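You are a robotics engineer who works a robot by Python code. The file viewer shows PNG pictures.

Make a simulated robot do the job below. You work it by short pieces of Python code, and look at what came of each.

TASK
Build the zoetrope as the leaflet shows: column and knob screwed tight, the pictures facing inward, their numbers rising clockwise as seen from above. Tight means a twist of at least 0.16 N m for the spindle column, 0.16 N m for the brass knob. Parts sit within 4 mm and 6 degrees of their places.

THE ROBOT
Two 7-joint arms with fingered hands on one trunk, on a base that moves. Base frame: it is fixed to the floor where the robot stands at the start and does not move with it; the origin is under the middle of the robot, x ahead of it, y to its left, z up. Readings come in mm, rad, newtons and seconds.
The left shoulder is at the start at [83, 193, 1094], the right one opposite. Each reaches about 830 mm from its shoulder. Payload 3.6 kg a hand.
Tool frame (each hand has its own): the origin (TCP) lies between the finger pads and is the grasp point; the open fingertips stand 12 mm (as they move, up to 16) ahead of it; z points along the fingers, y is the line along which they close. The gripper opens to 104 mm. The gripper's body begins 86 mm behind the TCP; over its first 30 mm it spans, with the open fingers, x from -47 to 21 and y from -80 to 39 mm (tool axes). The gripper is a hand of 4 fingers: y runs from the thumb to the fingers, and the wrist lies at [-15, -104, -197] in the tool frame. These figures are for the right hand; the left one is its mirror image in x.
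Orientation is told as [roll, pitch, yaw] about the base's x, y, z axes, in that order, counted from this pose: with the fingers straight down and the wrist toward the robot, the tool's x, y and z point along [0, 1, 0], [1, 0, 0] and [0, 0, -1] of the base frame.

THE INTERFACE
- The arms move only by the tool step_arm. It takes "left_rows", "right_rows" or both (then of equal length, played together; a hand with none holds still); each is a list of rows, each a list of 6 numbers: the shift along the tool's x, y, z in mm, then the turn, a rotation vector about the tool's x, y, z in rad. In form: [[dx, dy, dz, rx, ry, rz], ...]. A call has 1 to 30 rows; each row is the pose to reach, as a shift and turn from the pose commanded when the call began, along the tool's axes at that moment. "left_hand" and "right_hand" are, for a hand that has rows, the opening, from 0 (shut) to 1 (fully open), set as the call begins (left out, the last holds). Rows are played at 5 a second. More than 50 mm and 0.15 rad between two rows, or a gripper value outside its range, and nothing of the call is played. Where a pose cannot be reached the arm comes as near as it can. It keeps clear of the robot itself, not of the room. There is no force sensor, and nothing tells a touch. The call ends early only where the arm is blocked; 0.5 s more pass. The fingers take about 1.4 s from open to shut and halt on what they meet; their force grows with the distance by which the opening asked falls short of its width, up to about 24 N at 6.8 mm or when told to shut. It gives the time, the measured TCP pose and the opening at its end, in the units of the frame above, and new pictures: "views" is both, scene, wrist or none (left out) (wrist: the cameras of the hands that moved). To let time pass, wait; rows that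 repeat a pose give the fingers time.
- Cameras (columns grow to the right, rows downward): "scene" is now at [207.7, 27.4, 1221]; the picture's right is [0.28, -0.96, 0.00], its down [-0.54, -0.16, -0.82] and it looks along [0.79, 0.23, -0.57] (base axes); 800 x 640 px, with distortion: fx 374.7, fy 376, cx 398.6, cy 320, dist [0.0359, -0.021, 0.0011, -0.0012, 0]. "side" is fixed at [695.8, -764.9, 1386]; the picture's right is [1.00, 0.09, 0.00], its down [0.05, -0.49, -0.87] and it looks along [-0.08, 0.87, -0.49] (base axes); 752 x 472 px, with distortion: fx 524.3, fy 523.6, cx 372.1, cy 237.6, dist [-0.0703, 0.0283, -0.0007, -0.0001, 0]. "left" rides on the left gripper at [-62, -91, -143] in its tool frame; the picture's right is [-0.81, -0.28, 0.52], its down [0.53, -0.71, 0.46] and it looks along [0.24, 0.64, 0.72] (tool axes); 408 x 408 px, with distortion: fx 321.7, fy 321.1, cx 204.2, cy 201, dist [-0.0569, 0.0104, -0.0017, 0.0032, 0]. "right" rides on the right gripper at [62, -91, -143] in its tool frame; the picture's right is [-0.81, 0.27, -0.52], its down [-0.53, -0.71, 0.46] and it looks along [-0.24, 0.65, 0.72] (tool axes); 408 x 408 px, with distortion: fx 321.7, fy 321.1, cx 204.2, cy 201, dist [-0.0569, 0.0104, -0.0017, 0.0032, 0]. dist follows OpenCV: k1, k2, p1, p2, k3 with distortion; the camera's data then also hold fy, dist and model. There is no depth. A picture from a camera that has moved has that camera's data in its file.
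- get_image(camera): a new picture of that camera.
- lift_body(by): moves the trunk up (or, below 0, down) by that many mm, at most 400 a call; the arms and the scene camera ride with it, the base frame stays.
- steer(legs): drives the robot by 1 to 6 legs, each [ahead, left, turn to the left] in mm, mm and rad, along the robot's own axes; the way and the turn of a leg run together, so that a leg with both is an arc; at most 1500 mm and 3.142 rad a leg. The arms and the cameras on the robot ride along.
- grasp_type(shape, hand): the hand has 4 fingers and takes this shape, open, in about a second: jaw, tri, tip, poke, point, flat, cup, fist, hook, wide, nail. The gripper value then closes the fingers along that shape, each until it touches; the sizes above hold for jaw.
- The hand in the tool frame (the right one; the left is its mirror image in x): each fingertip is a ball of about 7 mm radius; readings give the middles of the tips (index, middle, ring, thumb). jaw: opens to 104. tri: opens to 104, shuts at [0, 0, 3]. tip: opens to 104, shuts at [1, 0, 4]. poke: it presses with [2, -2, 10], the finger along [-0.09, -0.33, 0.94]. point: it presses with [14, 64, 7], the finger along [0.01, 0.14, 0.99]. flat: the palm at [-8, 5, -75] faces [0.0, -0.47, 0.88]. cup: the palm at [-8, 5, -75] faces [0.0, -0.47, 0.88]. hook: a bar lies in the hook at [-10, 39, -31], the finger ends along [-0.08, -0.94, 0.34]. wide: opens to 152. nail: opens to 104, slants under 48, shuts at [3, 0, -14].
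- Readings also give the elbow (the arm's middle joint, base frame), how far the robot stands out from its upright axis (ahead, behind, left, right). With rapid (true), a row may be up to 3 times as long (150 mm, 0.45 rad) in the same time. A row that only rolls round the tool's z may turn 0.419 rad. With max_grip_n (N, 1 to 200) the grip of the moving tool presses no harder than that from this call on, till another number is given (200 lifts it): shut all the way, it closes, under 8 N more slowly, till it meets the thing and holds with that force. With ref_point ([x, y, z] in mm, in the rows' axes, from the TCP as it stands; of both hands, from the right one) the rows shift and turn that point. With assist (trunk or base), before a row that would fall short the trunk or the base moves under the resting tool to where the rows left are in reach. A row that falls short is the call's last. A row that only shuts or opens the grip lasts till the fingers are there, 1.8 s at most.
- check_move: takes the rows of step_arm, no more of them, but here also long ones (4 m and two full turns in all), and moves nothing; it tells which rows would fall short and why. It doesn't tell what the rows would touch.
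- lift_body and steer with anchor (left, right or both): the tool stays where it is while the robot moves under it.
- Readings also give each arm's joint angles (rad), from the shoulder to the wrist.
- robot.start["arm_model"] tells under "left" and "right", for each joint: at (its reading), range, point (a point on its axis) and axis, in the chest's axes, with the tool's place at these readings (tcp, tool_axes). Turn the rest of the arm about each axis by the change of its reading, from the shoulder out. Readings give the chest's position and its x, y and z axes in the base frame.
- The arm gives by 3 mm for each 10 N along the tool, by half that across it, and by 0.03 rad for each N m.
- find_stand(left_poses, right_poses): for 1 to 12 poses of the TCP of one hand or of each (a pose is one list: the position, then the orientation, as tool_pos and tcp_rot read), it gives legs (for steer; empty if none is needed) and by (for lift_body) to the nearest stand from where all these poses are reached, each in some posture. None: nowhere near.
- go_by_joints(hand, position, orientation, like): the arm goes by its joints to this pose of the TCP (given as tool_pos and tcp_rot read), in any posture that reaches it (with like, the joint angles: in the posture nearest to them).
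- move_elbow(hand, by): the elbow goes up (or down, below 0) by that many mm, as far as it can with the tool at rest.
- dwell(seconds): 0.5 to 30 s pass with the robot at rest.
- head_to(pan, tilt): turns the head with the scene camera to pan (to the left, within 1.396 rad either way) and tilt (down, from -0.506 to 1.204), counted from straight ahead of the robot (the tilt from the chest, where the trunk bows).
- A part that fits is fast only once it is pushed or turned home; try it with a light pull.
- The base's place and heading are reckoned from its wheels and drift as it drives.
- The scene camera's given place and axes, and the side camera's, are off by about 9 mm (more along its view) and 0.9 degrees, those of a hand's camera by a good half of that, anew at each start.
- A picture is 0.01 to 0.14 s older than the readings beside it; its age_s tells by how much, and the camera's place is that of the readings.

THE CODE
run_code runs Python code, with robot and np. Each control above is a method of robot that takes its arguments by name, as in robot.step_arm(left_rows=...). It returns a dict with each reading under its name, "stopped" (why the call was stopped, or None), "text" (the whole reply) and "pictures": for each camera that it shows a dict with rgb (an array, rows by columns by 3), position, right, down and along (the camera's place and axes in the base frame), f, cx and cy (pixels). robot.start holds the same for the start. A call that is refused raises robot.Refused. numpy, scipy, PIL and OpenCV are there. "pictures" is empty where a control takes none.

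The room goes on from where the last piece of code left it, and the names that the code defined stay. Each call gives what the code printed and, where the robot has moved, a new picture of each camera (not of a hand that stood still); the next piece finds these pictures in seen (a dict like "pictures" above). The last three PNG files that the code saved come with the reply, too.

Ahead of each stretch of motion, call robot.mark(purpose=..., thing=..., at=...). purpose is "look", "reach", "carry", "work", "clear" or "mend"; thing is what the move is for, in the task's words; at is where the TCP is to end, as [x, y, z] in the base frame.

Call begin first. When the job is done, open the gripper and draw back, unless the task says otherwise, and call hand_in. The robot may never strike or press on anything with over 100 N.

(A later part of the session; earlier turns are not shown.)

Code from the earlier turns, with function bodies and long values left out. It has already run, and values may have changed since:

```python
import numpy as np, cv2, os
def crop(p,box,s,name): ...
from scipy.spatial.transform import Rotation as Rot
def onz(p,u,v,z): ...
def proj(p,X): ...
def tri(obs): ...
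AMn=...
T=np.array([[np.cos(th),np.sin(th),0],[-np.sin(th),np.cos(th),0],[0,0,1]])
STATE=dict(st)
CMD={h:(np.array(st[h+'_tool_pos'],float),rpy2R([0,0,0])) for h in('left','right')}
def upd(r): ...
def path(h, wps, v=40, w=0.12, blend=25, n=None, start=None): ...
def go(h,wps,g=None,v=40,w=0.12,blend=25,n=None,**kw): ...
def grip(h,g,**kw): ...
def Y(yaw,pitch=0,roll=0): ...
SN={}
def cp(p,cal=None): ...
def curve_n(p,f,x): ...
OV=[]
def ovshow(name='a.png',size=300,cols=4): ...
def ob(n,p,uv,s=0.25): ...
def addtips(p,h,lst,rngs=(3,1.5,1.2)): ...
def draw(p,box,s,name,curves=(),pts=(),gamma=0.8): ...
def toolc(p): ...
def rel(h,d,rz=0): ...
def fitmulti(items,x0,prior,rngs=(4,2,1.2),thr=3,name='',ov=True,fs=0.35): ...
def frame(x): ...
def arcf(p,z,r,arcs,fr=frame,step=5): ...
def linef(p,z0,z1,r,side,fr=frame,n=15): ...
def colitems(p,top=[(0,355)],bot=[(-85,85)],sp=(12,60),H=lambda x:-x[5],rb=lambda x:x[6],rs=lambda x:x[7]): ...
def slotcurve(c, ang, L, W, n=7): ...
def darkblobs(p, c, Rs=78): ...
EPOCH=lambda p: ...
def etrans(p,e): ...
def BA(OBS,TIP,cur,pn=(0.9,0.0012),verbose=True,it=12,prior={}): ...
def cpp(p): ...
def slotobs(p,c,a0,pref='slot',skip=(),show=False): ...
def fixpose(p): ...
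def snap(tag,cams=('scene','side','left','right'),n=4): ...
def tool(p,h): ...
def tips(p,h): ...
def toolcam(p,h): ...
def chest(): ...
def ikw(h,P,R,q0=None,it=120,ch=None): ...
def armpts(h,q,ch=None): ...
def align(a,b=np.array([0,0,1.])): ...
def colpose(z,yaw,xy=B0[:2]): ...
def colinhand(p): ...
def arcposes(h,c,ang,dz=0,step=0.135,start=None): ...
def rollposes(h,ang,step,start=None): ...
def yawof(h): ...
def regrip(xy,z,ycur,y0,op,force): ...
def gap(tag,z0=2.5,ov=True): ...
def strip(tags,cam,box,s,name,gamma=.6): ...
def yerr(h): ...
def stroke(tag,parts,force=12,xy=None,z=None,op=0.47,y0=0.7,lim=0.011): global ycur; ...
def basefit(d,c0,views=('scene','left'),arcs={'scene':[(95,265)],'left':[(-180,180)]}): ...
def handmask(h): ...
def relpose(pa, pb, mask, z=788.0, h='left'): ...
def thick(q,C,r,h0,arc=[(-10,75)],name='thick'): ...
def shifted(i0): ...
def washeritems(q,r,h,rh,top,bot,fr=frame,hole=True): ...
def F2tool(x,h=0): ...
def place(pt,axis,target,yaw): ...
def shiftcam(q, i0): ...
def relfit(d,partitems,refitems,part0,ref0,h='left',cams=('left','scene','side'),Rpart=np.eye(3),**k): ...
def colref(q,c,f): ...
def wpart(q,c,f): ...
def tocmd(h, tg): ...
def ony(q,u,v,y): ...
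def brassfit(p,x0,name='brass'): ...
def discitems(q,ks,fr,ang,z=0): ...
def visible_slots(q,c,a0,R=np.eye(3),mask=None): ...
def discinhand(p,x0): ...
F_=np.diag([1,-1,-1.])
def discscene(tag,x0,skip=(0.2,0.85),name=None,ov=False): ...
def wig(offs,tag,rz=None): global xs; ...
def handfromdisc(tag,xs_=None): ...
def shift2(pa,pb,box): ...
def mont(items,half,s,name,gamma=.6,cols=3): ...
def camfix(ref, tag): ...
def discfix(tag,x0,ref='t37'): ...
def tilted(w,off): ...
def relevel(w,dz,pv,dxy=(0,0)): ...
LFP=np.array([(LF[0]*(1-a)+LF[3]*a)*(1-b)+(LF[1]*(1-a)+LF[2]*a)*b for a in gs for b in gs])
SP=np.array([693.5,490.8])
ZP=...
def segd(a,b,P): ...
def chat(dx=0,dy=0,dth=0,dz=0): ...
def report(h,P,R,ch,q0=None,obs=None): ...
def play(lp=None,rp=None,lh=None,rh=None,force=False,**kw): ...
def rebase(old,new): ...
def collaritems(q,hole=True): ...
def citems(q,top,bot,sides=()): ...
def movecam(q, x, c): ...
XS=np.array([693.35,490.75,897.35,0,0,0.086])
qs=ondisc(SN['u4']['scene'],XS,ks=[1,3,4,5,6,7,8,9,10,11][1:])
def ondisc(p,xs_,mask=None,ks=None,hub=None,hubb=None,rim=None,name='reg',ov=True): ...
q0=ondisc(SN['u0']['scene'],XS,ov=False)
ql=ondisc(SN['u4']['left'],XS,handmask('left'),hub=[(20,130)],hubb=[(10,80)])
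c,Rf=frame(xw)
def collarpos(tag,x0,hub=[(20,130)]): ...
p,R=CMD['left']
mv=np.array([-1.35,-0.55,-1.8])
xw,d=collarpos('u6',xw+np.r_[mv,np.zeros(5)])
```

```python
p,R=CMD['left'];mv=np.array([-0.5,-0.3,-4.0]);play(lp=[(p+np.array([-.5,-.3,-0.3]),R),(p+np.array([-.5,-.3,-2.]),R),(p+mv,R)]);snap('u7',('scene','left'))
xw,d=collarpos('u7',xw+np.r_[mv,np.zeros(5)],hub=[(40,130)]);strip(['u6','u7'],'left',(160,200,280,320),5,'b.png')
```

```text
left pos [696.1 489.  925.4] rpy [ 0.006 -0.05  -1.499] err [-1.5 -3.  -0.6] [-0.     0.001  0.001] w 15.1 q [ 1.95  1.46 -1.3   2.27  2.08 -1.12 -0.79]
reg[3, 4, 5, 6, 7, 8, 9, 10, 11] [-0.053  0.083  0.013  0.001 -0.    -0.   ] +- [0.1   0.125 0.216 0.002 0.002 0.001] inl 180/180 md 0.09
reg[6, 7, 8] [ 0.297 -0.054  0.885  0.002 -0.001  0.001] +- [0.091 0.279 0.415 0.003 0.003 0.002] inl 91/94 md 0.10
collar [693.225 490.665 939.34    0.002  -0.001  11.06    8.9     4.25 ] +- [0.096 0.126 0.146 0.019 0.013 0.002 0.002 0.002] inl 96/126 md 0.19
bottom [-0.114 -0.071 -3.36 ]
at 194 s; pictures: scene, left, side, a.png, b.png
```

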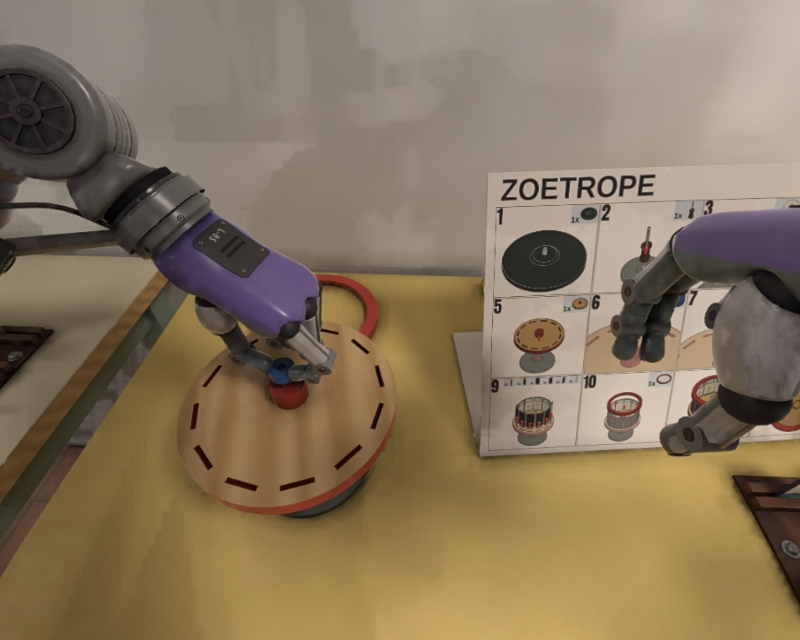

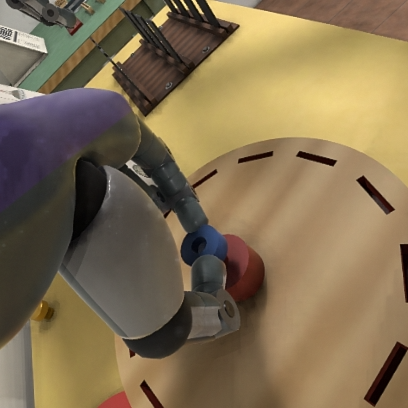

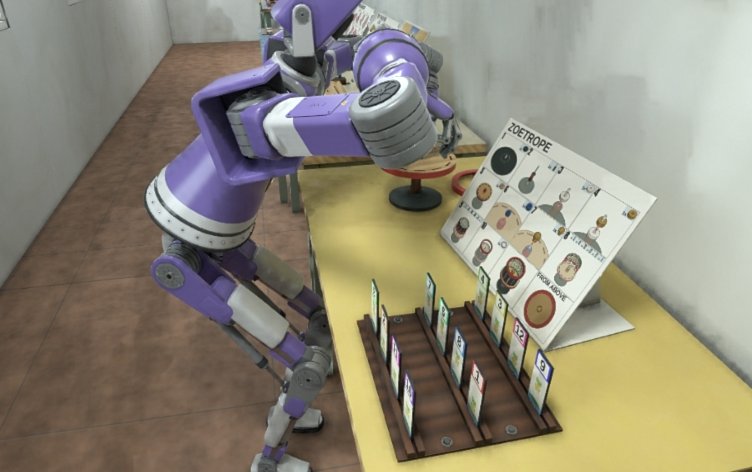

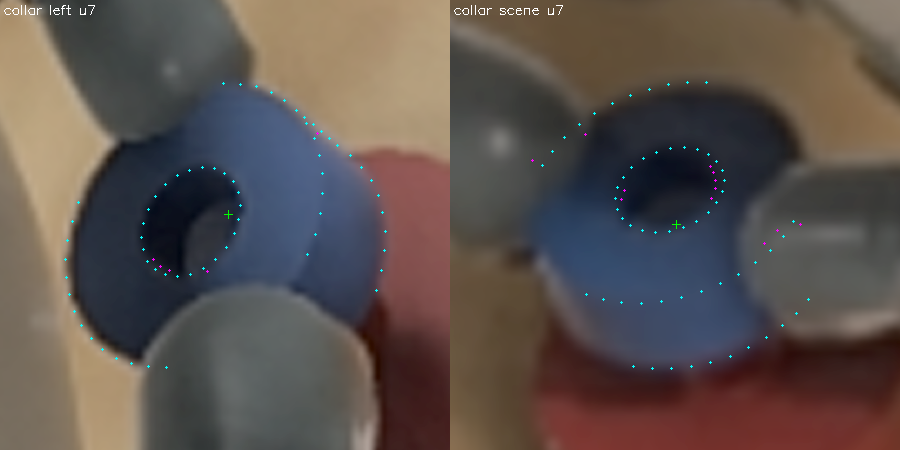

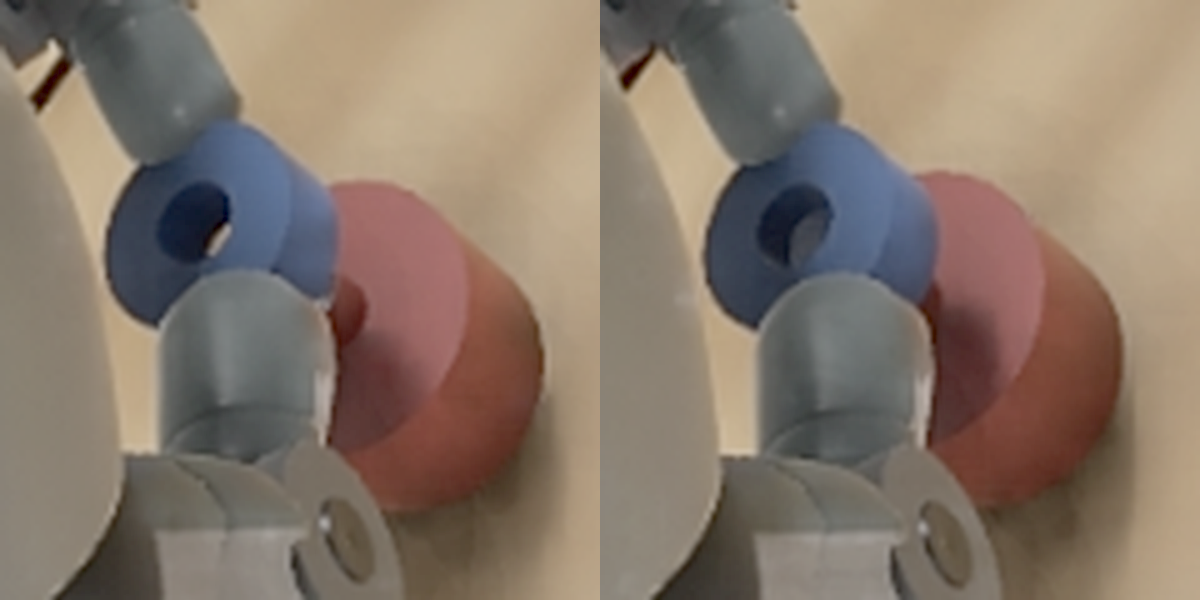

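```python
p,R=CMD['left'];mv=np.array([0.05,0.05,-9.0]);go('left',[(p+mv,R)],n=3);snap('u8',('scene','left'))
xw,d=collarpos('u8',xw+np.r_[mv,np.zeros(5)],hub=[(50,110)]);strip(['u7','u8'],'left',(160,200,280,320),5,'b.png')
```

```text
left pos [697.7 489.8 917.1] rpy [ 0.006 -0.05  -1.499] err [ 0.1 -2.3  0.1] [-0.     0.001  0.001] w 15.2 q [ 1.93  1.46 -1.31  2.27  2.06 -1.1  -0.8 ]
reg[3, 4, 5, 6, 7, 8, 9, 10, 11] [0.003 0.004 0.163 0.001 0.001 0.   ] +- [0.101 0.124 0.213 0.002 0.002 0.001] inl 180/180 md 0.10
reg[6, 7, 8] [ 1.583  0.625  1.41   0.002  0.    -0.   ] +- [0.106 0.326 0.47  0.003 0.004 0.002] inl 85/88 md 0.11
collar [693.387 490.919 930.762   0.005   0.026  11.059   8.9     4.25 ] +- [0.097 0.12  0.16  0.021 0.011 0.002 0.002 0.002] inl 91/126 md 0.25
bottom [ -0.19    0.211 -11.935]
at 195 s; pictures: scene, left, side, a.png, b.png
```

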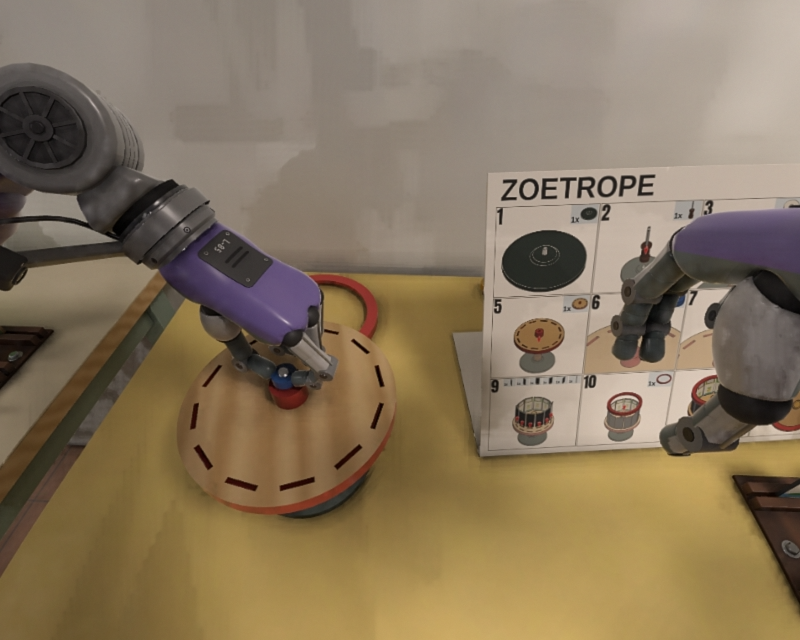

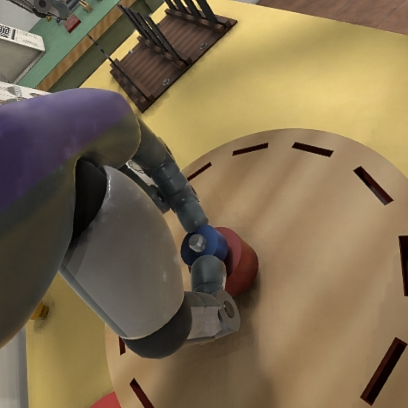

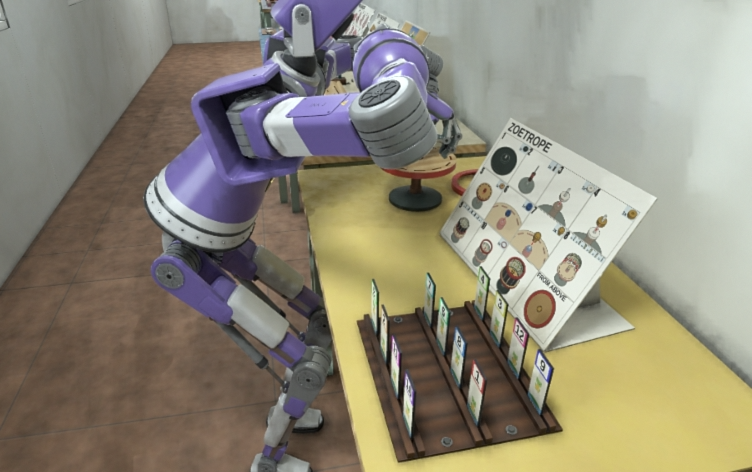

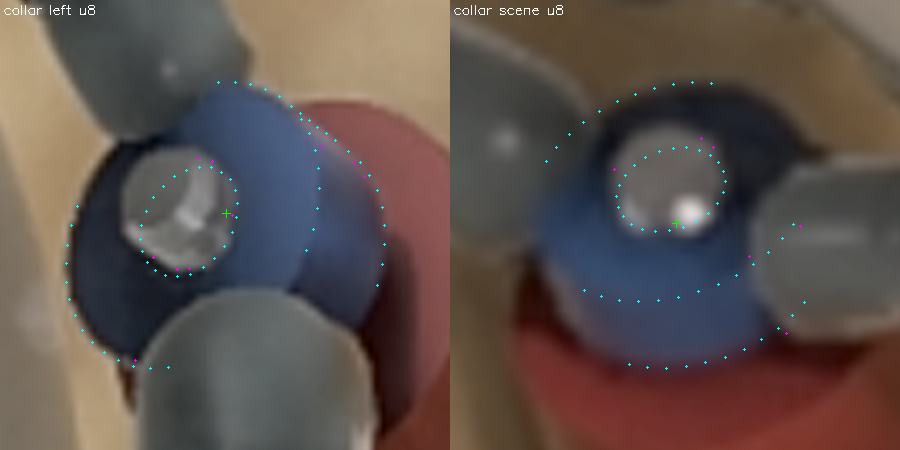

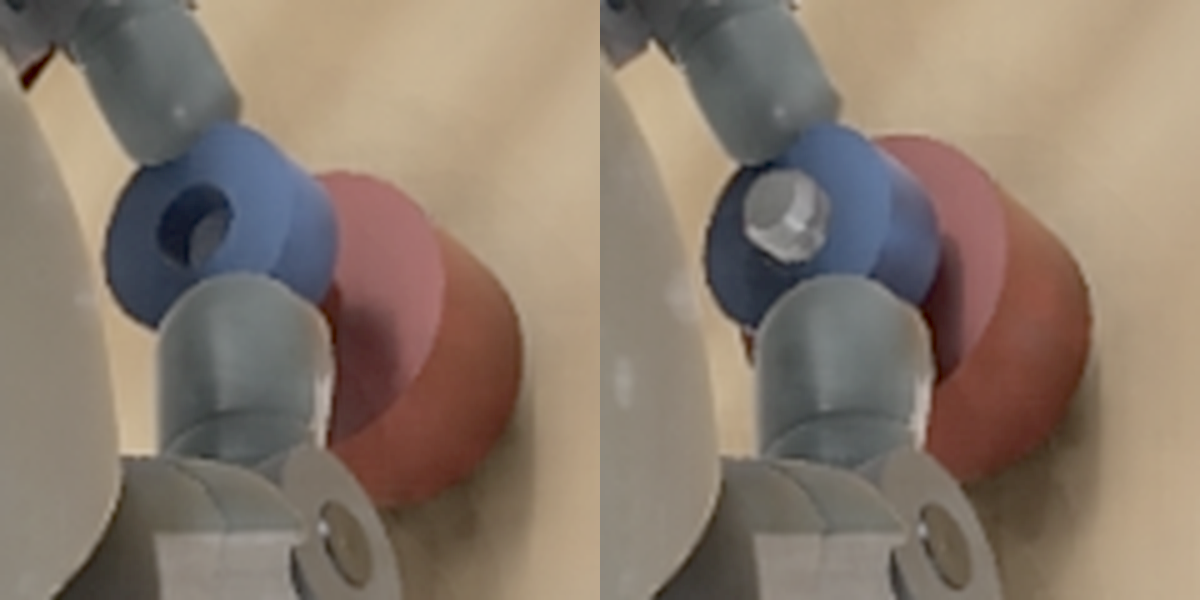

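```python
p,R=CMD['left'];go('left',[(p+np.array([0,0,-4.4]),R)],n=2)
robot.mark(purpose='clear',thing='blue collar',at=[700,490,950])
grip('left',0.36);snap('u9',('scene','left'))
def knobitems(q,fr=frame,top=[(0,355)],hb=[(-80,80)],sb=[(-70,70)]):
    # x: top centre(3), tilt(2), head r, head h, stem r, total h
    it=[arcf(q,-0.8,lambda x:x[5],top,fr,8)]
    if hb: it.append(arcf(q,lambda x:-x[6],lambda x:x[5],hb,fr,8))
    if sb: it.append(arcf(q,lambda x:-x[8],lambda x:x[7],sb,fr,10))
    return it
obs=[(cp(SN['t46']['left']),216.7,111.8),(cp(SN['t20']['left']),)]
mont([(t_,'left',[1028,354,797]) for t_ in ['t80','t20','t46','u4','u5','u6']],24,10,'a.png',gamma=.8)
for t_ in ['t80','t20','t46','u4','u5','u6']: print(t_,(proj(cp(SN[t_]['left']),np.array([[1028,354,797.]]))[0]-24).astype(int))
```

```text
left pos [697.1 490.2 911.5] rpy [ 0.006 -0.05  -1.499] err [-0.5 -1.9 -1.1] [-0.     0.001  0.001] w 15.2 q [ 1.92  1.46 -1.32  2.27  2.05 -1.09 -0.81]
left pos [698.5 489.8 912.1] rpy [ 0.006 -0.05  -1.499] err [ 0.9 -2.3 -0.5] [-0.     0.001  0.001] w 39.0 q [ 1.92  1.46 -1.32  2.27  2.05 -1.09 -0.81]
t80 [117  53]
t20 [274  11]
t46 [199  91]
u4 [ 24 286]
u5 [ 24 282]
u6 [ 22 283]
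at 197 s; pictures: scene, left, side, a.png
```

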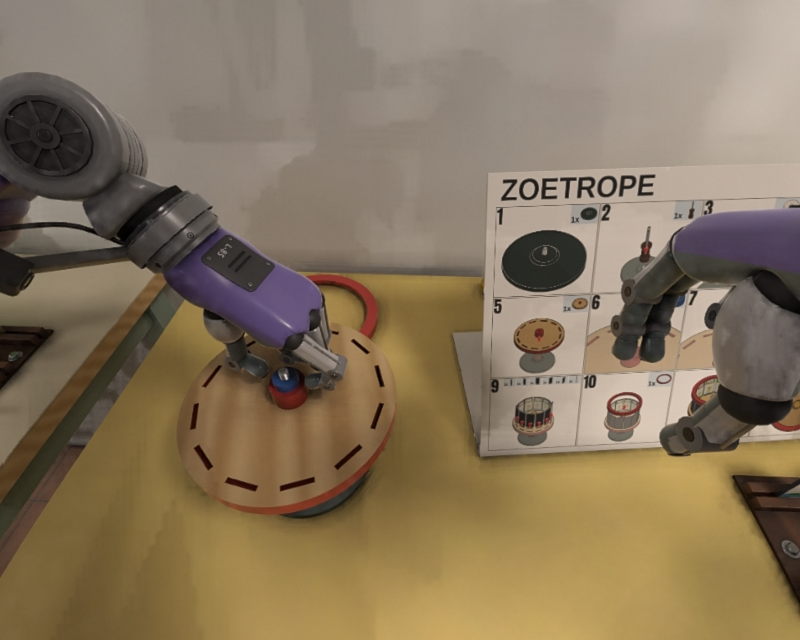

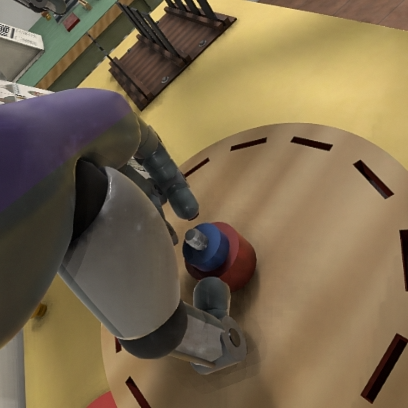

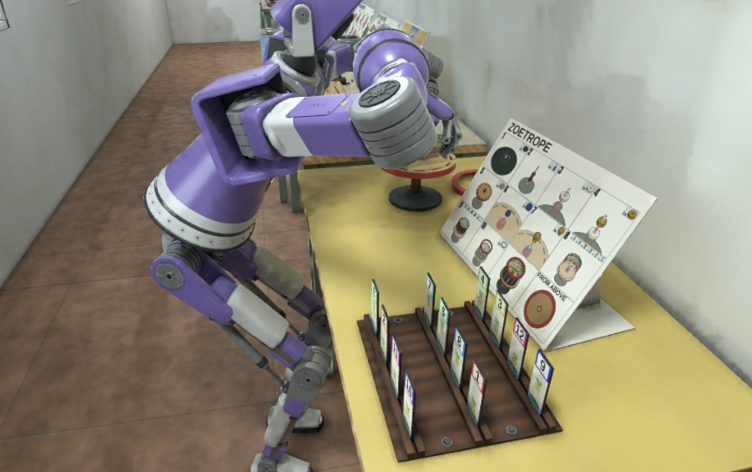

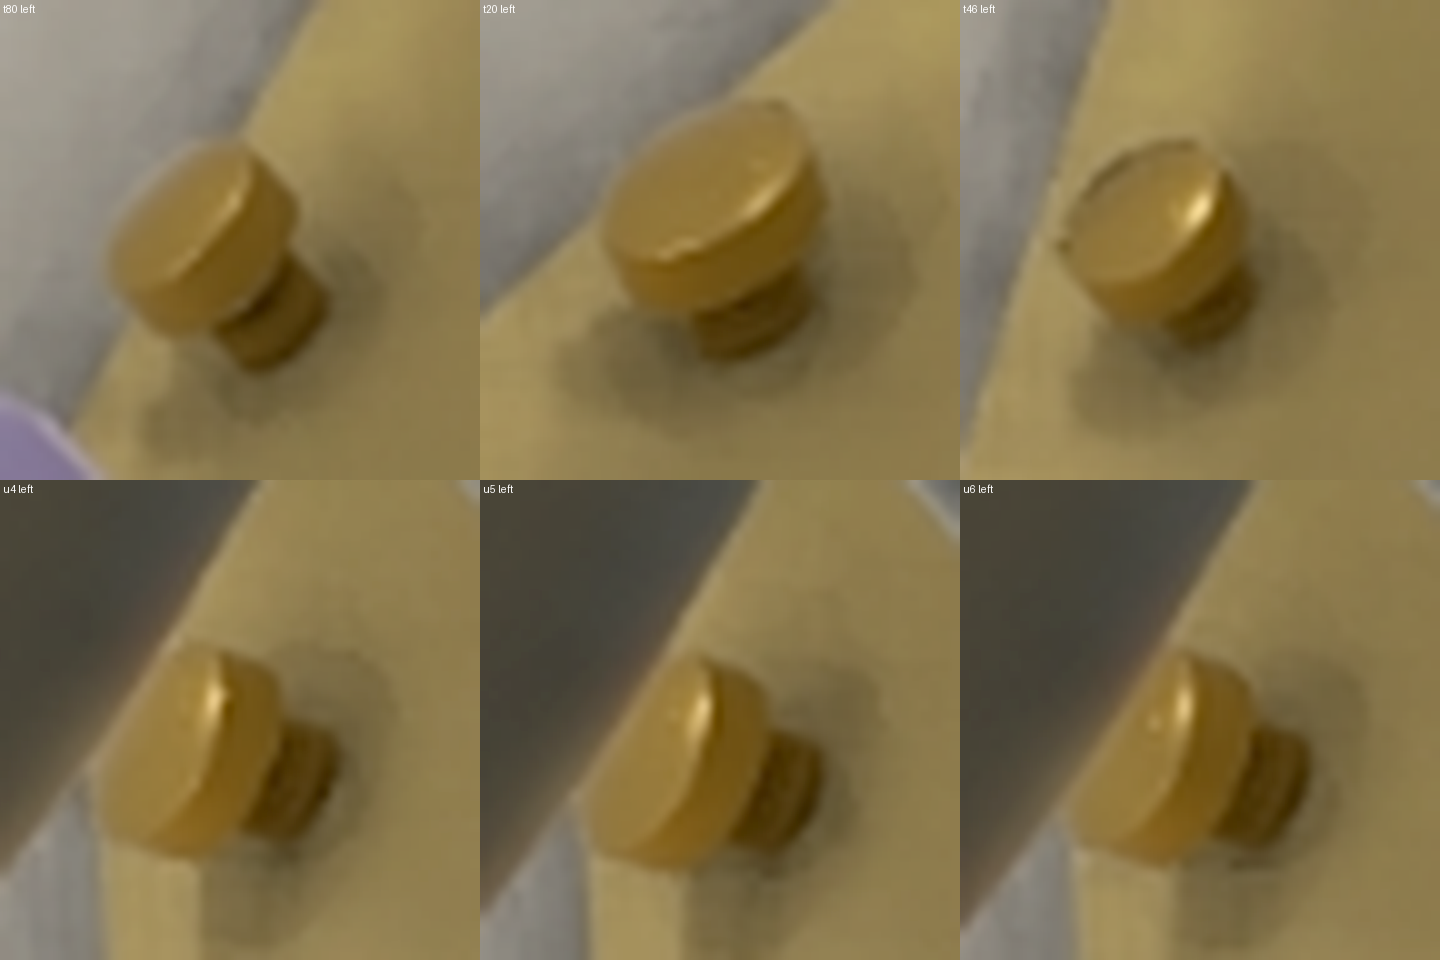

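```python
org=dict(t80=(117,53),t20=(274,11),t46=(199,91),u4=(24,286))
bot=dict(t80=(275,322),t20=(272,318),t46=(252,305),u4=(298,302));top=dict(t80=(180,212),t20=(228,178),t46=(183,212),u4=(158,275))
for D in(bot,top):
    o=[(cp(SN[t_]['left']),org[t_][0]+D[t_][0]/10-.5,org[t_][1]+D[t_][1]/10-.5) for t_ in org];print(tri(o))
    if D is bot: print([onz(*a,780).round(1) for a in o])
qs_=[cp(SN[t_]['left']) for t_ in org]
K0=np.mean([onz(cp(SN[t_]['left']),org[t_][0]+bot[t_][0]/10-.5,org[t_][1]+bot[t_][1]/10-.5,780) for t_ in org],0)
OV.clear()
for q in qs_[:3]:
    xk=fitmulti(knobitems(q),np.r_[K0[:2],810,0,0,15,12,9,30],[5,5,.01,1e-4,1e-4,2,3,2,4],rngs=(3,2,1.2),name='knob')
ovshow('a.png',400)
```

```text
(array([1037.377,  354.146,  781.414]), [array([0.8, 0.1]), array([-1.2, -0.3]), array([-0.1, -0.2]), array([ 0.4, -0.2])])
[array([1042.6,  353.4,  780. ]), array([1037.2,  352.9,  780. ]), array([1038.4,  353.6,  780. ]), array([1040.4,  353. ,  780. ])]
(array([1041.616,  352.533,  801.698]), [array([0.6, 0.2]), array([-1.1, -0.1]), array([-0.7,  0.1]), array([ 0.8, -1.1])])
knob [1043.055  352.804  810.       0.       0.      11.847   19.996    8.387   32.776] +- [0.739 0.396 0.017 0.    0.    0.454 0.533 0.943 0.747] inl 50/81 md 0.18
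knob [1028.506  354.129  810.      -0.       0.      13.75     0.865    9.017   23.734] +- [0.372 0.249 0.017 0.    0.    0.222 0.396 0.917 0.905] inl 67/81 md 0.14
knob [1032.903  357.688  810.      -0.      -0.      14.538    0.958    8.215   25.781] +- [0.267 0.24  0.017 0.    0.    0.179 0.453 1.031 1.17 ] inl 77/81 md 0.10
at 197 s; pictures: a.png
```

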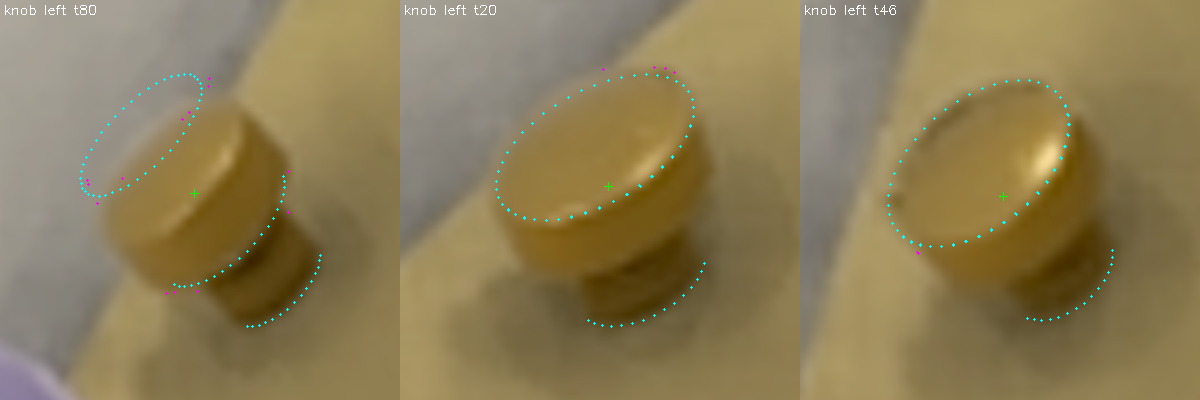

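```python
def handpts(h,w=40):
    # rough hull of the hand in its tool frame: (point, radius)
    s=-1 if h=='left' else 1
    H=[((s*8,w/2+7,3),8),((-s*9,w/2+7,3),8),((0,-w/2-7,3),9),((s*10,w/2+25,-35),12),((-s*10,w/2+25,-35),12),((s*12,40,-70),14),((-s*30,35,-70),14),((-s*25,-5,-55),10),((0,-w/2-25,-35),14),((0,-40,-75),22),((-s*10,0,-100),34),((-s*12,-45,-135),38),((-s*15,-104,-197),50),((s*62,-95,-148),26)]
    return np.array([a for a,b in H],float),np.array([b for a,b in H],float)
def clear(h,ps,obs,w=40):
    Pn,rad=handpts(h,w);out={}
    for k,O in obs.items():
        out[k]=round(min((np.linalg.norm((p+Pn@R.T)[:,None]-O[None],axis=2).min(1)-rad).min() for p,R in ps))
    out['wall']=round(min((1170-(p+Pn@R.T)@T[0]-rad).min() for p,R in ps));return out
p,R=CMD['left'];KN=np.array([1039.5,353.2,0])
wps=[(p+np.array([0,0,45.]),R),((900,475,960),Y(-1.2)),((1000,410,915),Y(-1.05)),(KN+np.array([-3,2,858.]),Y(-1.0))]
ps=path('left',wps,v=40,blend=35);print(len(ps),clear('left',ps[2:],dict(leaf=LFP,zoe=ZP)),clear('left',ps[-1:],dict(leaf=LFP),104),clear('left',[(KN+np.array([0,0,802.]),Y(-1.0))],dict(leaf=LFP)))
report('left',KN+np.array([0,0,802.]),Y(-1.0),chest())
robot.mark(purpose='reach',thing='brass knob',at=[1039.5,353,802])
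play(lp=ps);snap('u10')
```

```text
14 {'leaf': 38, 'zoe': 44, 'wall': 23} {'leaf': 40, 'wall': 23} {'leaf': 68, 'wall': 20}
left [1040.  353.  802.] [ 0.  0. -1.] e 0.0 q [ 1.89  0.26 -1.35  0.69  1.72 -0.97 -0.74] el [ 722.  538. 1031.] wr [996. 449. 999.] d 584 {'leaf': (116, 97, 140), 'zoe': (110, 169, 225)}
left pos [1037.8  354.3  856.2] rpy [ 0.     0.002 -0.997] err [ 1.3 -0.9 -1.8] [0.002 0.001 0.003] w 37.2 q [ 2.02  0.32 -1.45  0.81  1.79 -1.   -0.63]
at 200 s; pictures: scene, left, side
```

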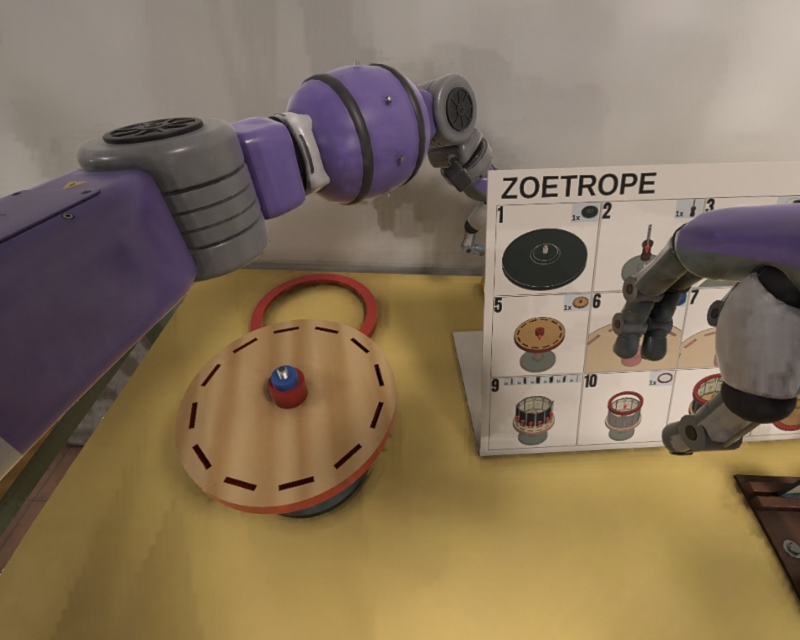

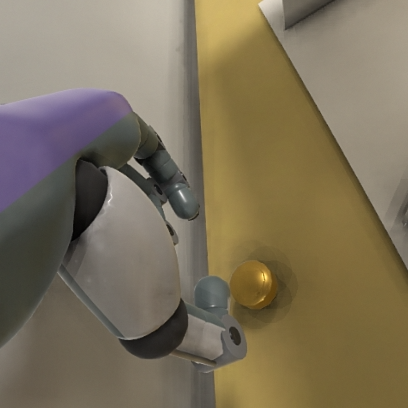

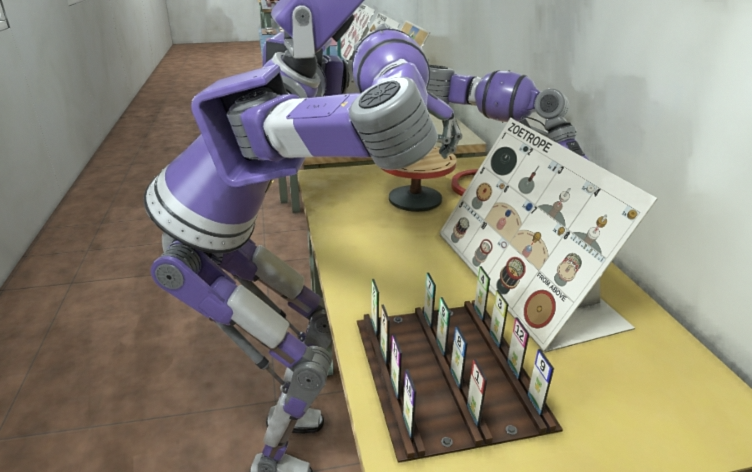

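```python
ql=cp(SN['u10']['left']);crop(SN['u10']['left'],(215,245,295,325),10,'b.png')
print(onz(ql,251,283,804),onz(ql,251,283,802))
OV.clear()
its=knobitems(ql,top=[(90,270)],hb=[(-80,80)],sb=None)+[linef(ql,-2,-9,lambda x:x[5],s_,frame,5) for s_ in(1,-1)]
for q in qs_[:3]: its+=knobitems(q,top=[(100,260)])
its+=knobitems(qs_[3],top=[(-60,60)])
xk=fitmulti(its,np.r_[1039.5,353,803.5,0,0,14.5,11,8.5,23.5],[3,3,2,1e-4,1e-4,2,3,2,2],rngs=(2.5,1.5,1.2),name='knob');ovshow('a.png',300,5)
```

```text
[1037.577  354.666  804.   ] [1038.562  354.21   802.   ]
knob [1038.369  354.251  805.165    0.       0.      14.555   10.822    8.167   25.772] +- [0.199 0.131 0.334 0.    0.    0.103 0.36  0.572 0.553] inl 188/277 md 0.30
at 200 s; pictures: b.png, a.png
```

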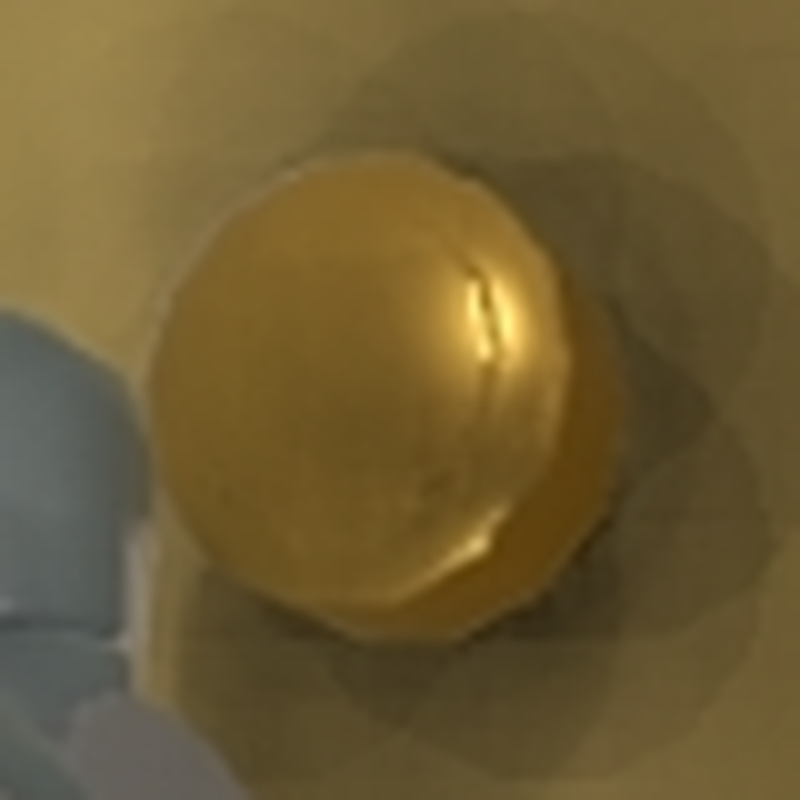

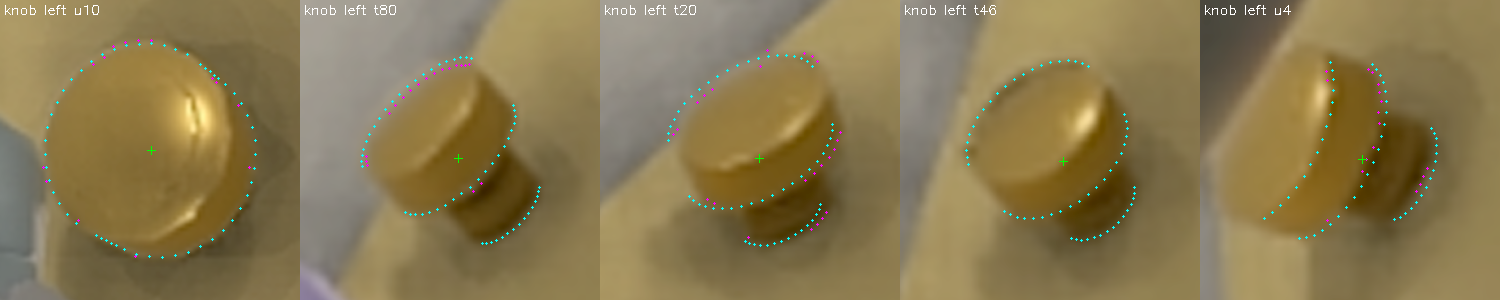

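```python
upd(robot.grasp_type(shape='tri',hand='left'))
R=CMD['left'][1];KN=np.array([1038.4,354.25,0]);tg=KN-R@np.array([0.3,-0.3,0])+np.array([0,0,822.])+np.array([-0.3,1.2,1.0])
go('left',[(tg,R)],g=0.43,n=4);snap('u11',('left','scene'));print(STATE['left_fingertips'])
q=toolcam(SN['u11']['left'],'left');P_,R_=tool(SN['u11']['left'],'left');c0=F_@R_.T@(np.r_[KN[:2],805.2]-P_);print(c0)
def knobhead(q): return knobitems(q,top=[(90,270)],hb=[(-20,80)],sb=None)
OV.clear();xkh=fitmulti(knobhead(q),np.r_[c0,0,0,xk[5:]],[3,3,.01,1e-4,1e-4,.5,1,.1,.1],rngs=(3.5,2,1.2),name='knob');ovshow('a.png',500)
```

```text
left pos [1037.7  355.2  823.1] rpy [ 0.002  0.002 -0.997] err [-0.3  0.2  0.1] [ 0.003 -0.001  0.003] w 45.1 q [ 1.96  0.3  -1.44  0.77  1.78 -0.96 -0.68]
[[-8.8, 29.5, 4.4], [8.8, 29.8, 4.5], [25.1, -7.4, -57.4], [-0.5, -28.4, 2.8]]
[  0.036  -1.214 -17.898]
knob [  0.84   -1.209 -17.898   0.     -0.     14.522  12.184   8.167  25.772] +- [0.178 0.275 0.017 0.    0.    0.189 0.917 0.167 0.167] inl 27/36 md 0.24
at 202 s; pictures: scene, left, side, a.png
```

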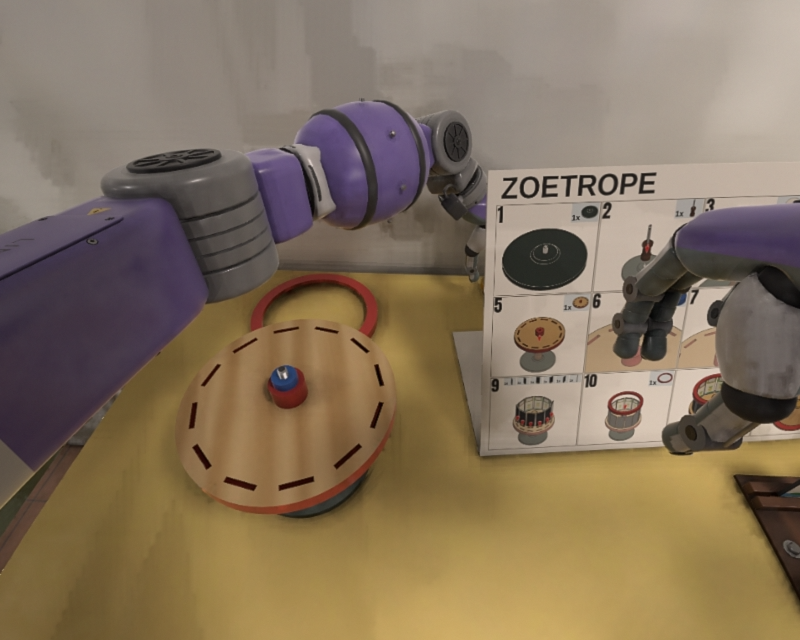

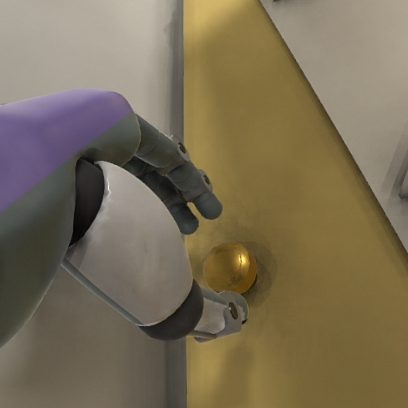

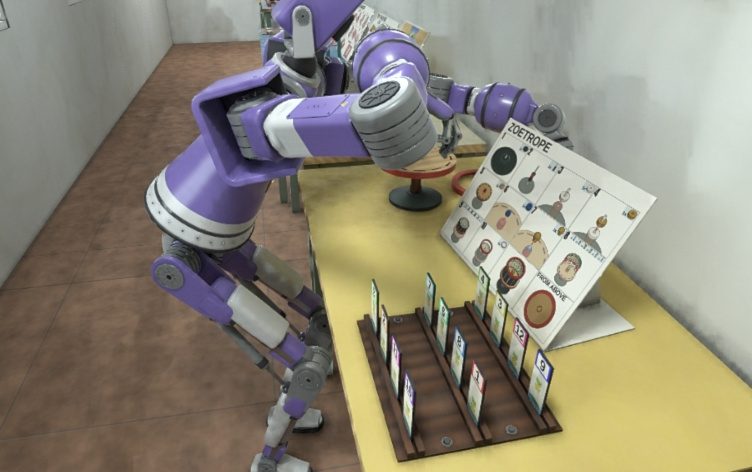

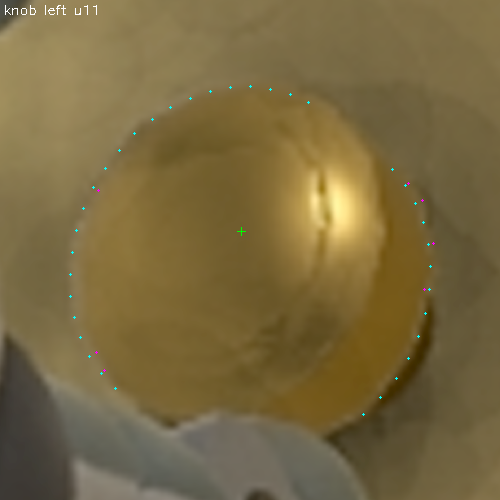

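```python
p,R=rel('left',[0.4,0,0]);p=p+np.array([0,0,-20.5]);go('left',[(p,R)],n=3);snap('u12',('left',))
grip('left',0,max_grip_n=8);print(STATE['left_fingertips']);snap('u13',('left',))
robot.mark(purpose='carry',thing='brass knob',at=[694,491,960])
play(lp=[CMD['left']]+[(p+np.array([-1.*k,0.5*k,z]),R) for k,z in enumerate((5,15,25))]);print(STATE['left_fingertips'])
snap('u14',('left','scene'));strip(['u12','u13','u14'],'left',(150,170,280,320),4,'a.png')
```

```text
left pos [1038.9  354.3  802.1] rpy [ 0.002  0.002 -0.997] err [ 0.6 -1.  -0.4] [ 0.003 -0.001  0.003] w 44.3 q [ 1.95  0.28 -1.49  0.72  1.83 -0.92 -0.72]
left pos [1038.7  354.4  802.1] rpy [ 0.002  0.002 -0.997] err [ 0.4 -0.9 -0.4] [ 0.003 -0.001  0.003] w 24.0 q [ 1.95  0.28 -1.49  0.72  1.83 -0.92 -0.72]
[[-9.4, 18.0, 4.6], [9.4, 18.2, 3.3], [25.3, -6.8, -56.6], [0.4, -20.9, 3.3]]
left pos [1037.2  355.7  825.7] rpy [ 0.001  0.004 -0.994] err [ 0.9 -0.6 -1.8] [0.004 0.001 0.006] w 23.2 q [ 1.99  0.32 -1.48  0.8   1.81 -0.95 -0.65]
[[-8.3, 16.8, 3.1], [9.4, 18.2, 3.3], [25.5, -5.1, -65.2], [0.4, -20.9, 3.3]]
at 206 s; pictures: scene, left, side, a.png
```

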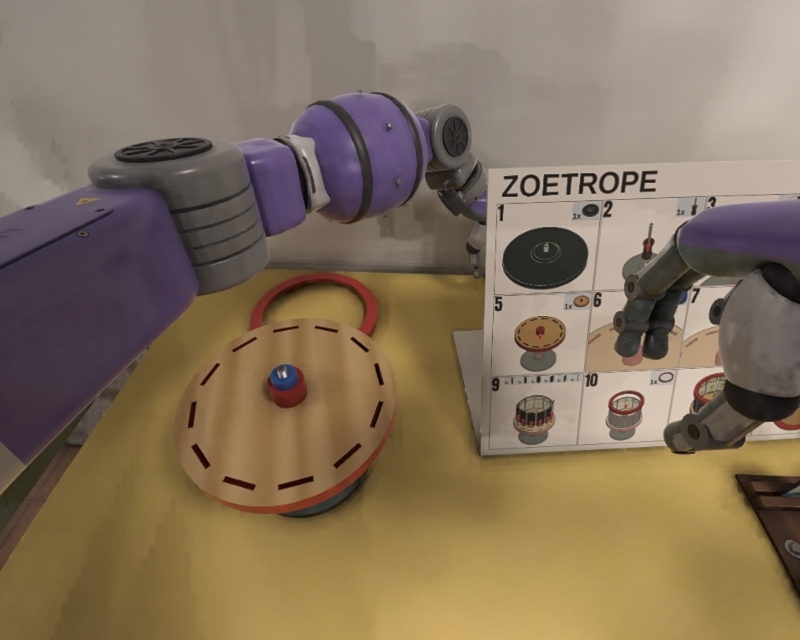

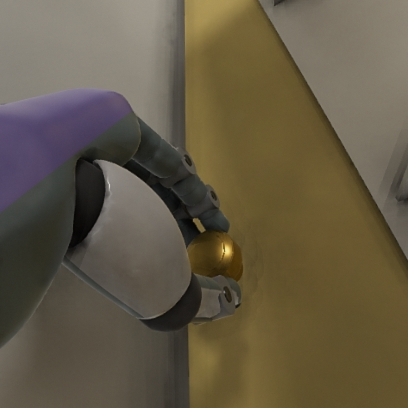

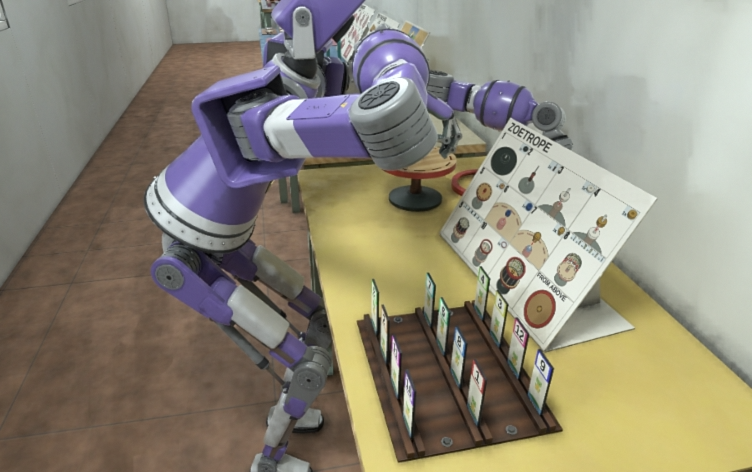

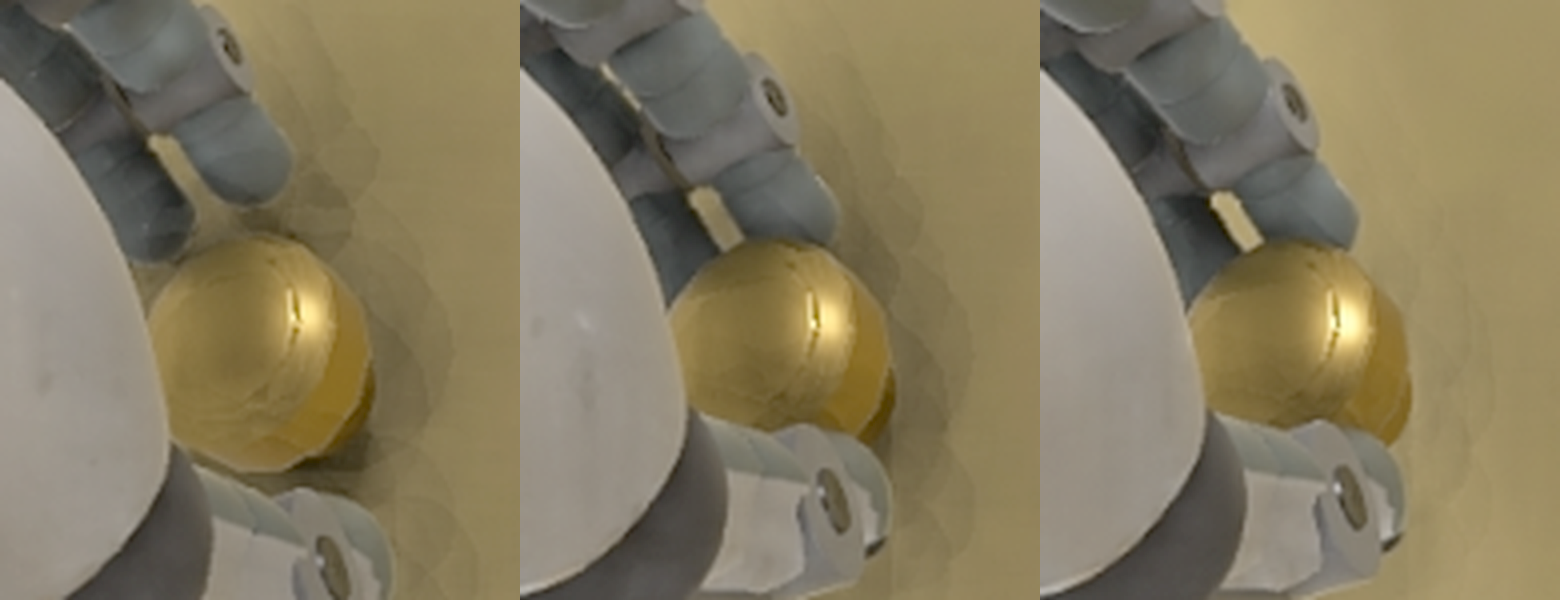

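```python
def W(u,v,z): return np.array([u*T[0][0]+v*T[1][0],u*T[0][1]+v*T[1][1],z])
print(np.array(T)[:2],np.array(T)[:2,:2]@SP)
HEAD=0.009
def chstand(u0,v0,th,dz=0):
    x,y,_=STATE['robot x, y, heading'];P=W(u0,v0,0);return chat(P[0]-x,P[1]-y,th-HEAD,dz)
def marg(h,q): r=AMn[h]['rng'];return np.minimum(q-r[:,0],r[:,1]-q)
qr0=np.array(STATE['right_joint angles']);ql0=np.array(STATE['left_joint angles'])
def slotpose(psi,z): return (np.r_[SP+84*np.array([np.cos(psi),np.sin(psi)]),z],Y(psi))
def evalstand(u0,v0,th,psi=0.2,dz=0,verbose=False):
    ch=chstand(u0,v0,th,dz);res=[]
    RP=[(W(u,v,z),Y(0.311)) for u,v,z in[(586,-253,878),(586,-253,1000),(586,-469,878),(586,-469,1000),(776,-469,878),(776,-469,1000),(776,-253,878)]]+[slotpose(psi,990),slotpose(psi,1110),slotpose(psi+.52,990)]
    for P,R in RP:
        q,e=ikw('right',P,R,qr0,ch=ch,it=50);m=marg('right',q);res.append((e,m.min(),m.argmin()+1))
        if verbose: print('R',P.round(),round(e,1),q.round(2))
    q=np.array([2.2,1.0,-1.5,1.6,1.3,-1.0,0.5]);rl=[]
    for yaw in np.arange(0.7,-2.95,-0.45):
        q,e=ikw('left',np.r_[SP,945],Y(yaw),q,ch=ch,it=40);m=marg('left',q);rl.append((e,m.min(),m.argmin()+1))
        if verbose: print('L',round(yaw,2),round(e,1),q.round(2))
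    f=lambda rr:' '.join(('X%d'%j if e>1 else '%.2f/%d'%(m,j)) for e,m,j in rr)
    print(u0,v0,th,'| R',f(res),'| L',f(rl))
for th in (0.0,0.311):
    for u0,v0 in[(240,100),(280,100),(240,150),(280,150),(320,150),(280,50)]: evalstand(u0,v0,th)
```

```text
[[ 0.952  0.306  0.   ]
 [-0.306  0.952  0.   ]] [810.422 255.037]
240 100 0.0 | R 0.12/4 0.18/4 X7 X7 X7 X7 0.50/7 X2 X2 X2 | L 0.33/6 0.35/4 0.45/4 0.63/4 0.72/6 0.43/6 0.18/6 0.05/6 X6
280 100 0.0 | R X4 0.07/4 X7 X7 X7 X7 0.56/7 X2 X2 X2 | L 0.20/4 0.20/4 0.29/4 0.46/4 0.67/4 0.49/6 0.23/6 0.08/6 X6
240 150 0.0 | R 0.23/4 0.30/4 X7 X7 X7 X7 0.32/7 X2 X2 X2 | L 0.28/6 0.35/4 0.43/4 0.59/4 0.77/6 0.49/6 0.23/6 0.07/6 X6
280 150 0.0 | R 0.13/4 0.19/4 X7 X7 X7 X7 0.38/7 X2 X2 X2 | L 0.22/6 0.20/4 0.27/4 0.42/4 0.62/4 0.56/6 0.29/6 0.13/6 X6
320 150 0.0 | R X4 0.11/4 X7 X7 X7 X7 0.42/7 X2 X2 X2 | L 0.09/4 0.05/4 0.12/4 0.27/4 0.45/4 0.62/6 0.35/6 0.16/6 0.07/6
280 50 0.0 | R X4 X4 X7 X7 X7 X7 0.58/4 X2 X2 X2 | L 0.20/4 0.23/4 0.35/4 0.53/4 0.71/6 0.42/6 0.17/6 0.05/6 X6
240 100 0.311 | R X4 0.05/4 X7 X7 X7 X7 0.54/7 0.12/2 X2 0.13/2 | L 0.41/6 0.57/4 0.66/4 0.85/4 0.65/6 0.37/6 0.13/6 X6 X6
280 100 0.311 | R X4 X4 X7 X7 X7 X7 0.43/4 0.23/2 0.11/2 0.25/2 | L 0.36/6 0.41/4 0.49/4 0.66/4 0.71/6 0.44/6 0.21/6 0.06/6 X6
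240 150 0.311 | R 0.12/4 0.18/4 X7 X7 X7 X7 0.35/7 0.33/2 0.19/2 0.34/2 | L 0.38/6 0.59/4 0.66/4 0.83/4 0.70/6 0.42/6 0.17/6 X6 X6
280 150 0.311 | R X4 0.11/4 X7 X7 X7 X7 0.39/7 0.41/2 0.33/2 0.42/2 | L 0.34/6 0.43/4 0.49/4 0.64/4 0.76/6 0.49/6 0.25/6 0.08/6 X6
320 150 0.311 | R X4 0.05/4 X7 X7 X7 X7 0.40/7 0.46/2 0.37/6 0.48/2 | L 0.31/6 0.27/4 0.33/4 0.47/4 0.67/4 0.55/6 0.31/6 0.15/6 0.05/6
280 50 0.311 | R X4 X4 X7 X7 X7 X7 0.35/4 X2 X2 X2 | L 0.41/6 0.41/4 0.52/4 0.71/4 0.65/6 0.37/6 0.16/6 X6 X6
at 206 s; pictures: none, as the robot has not moved
```

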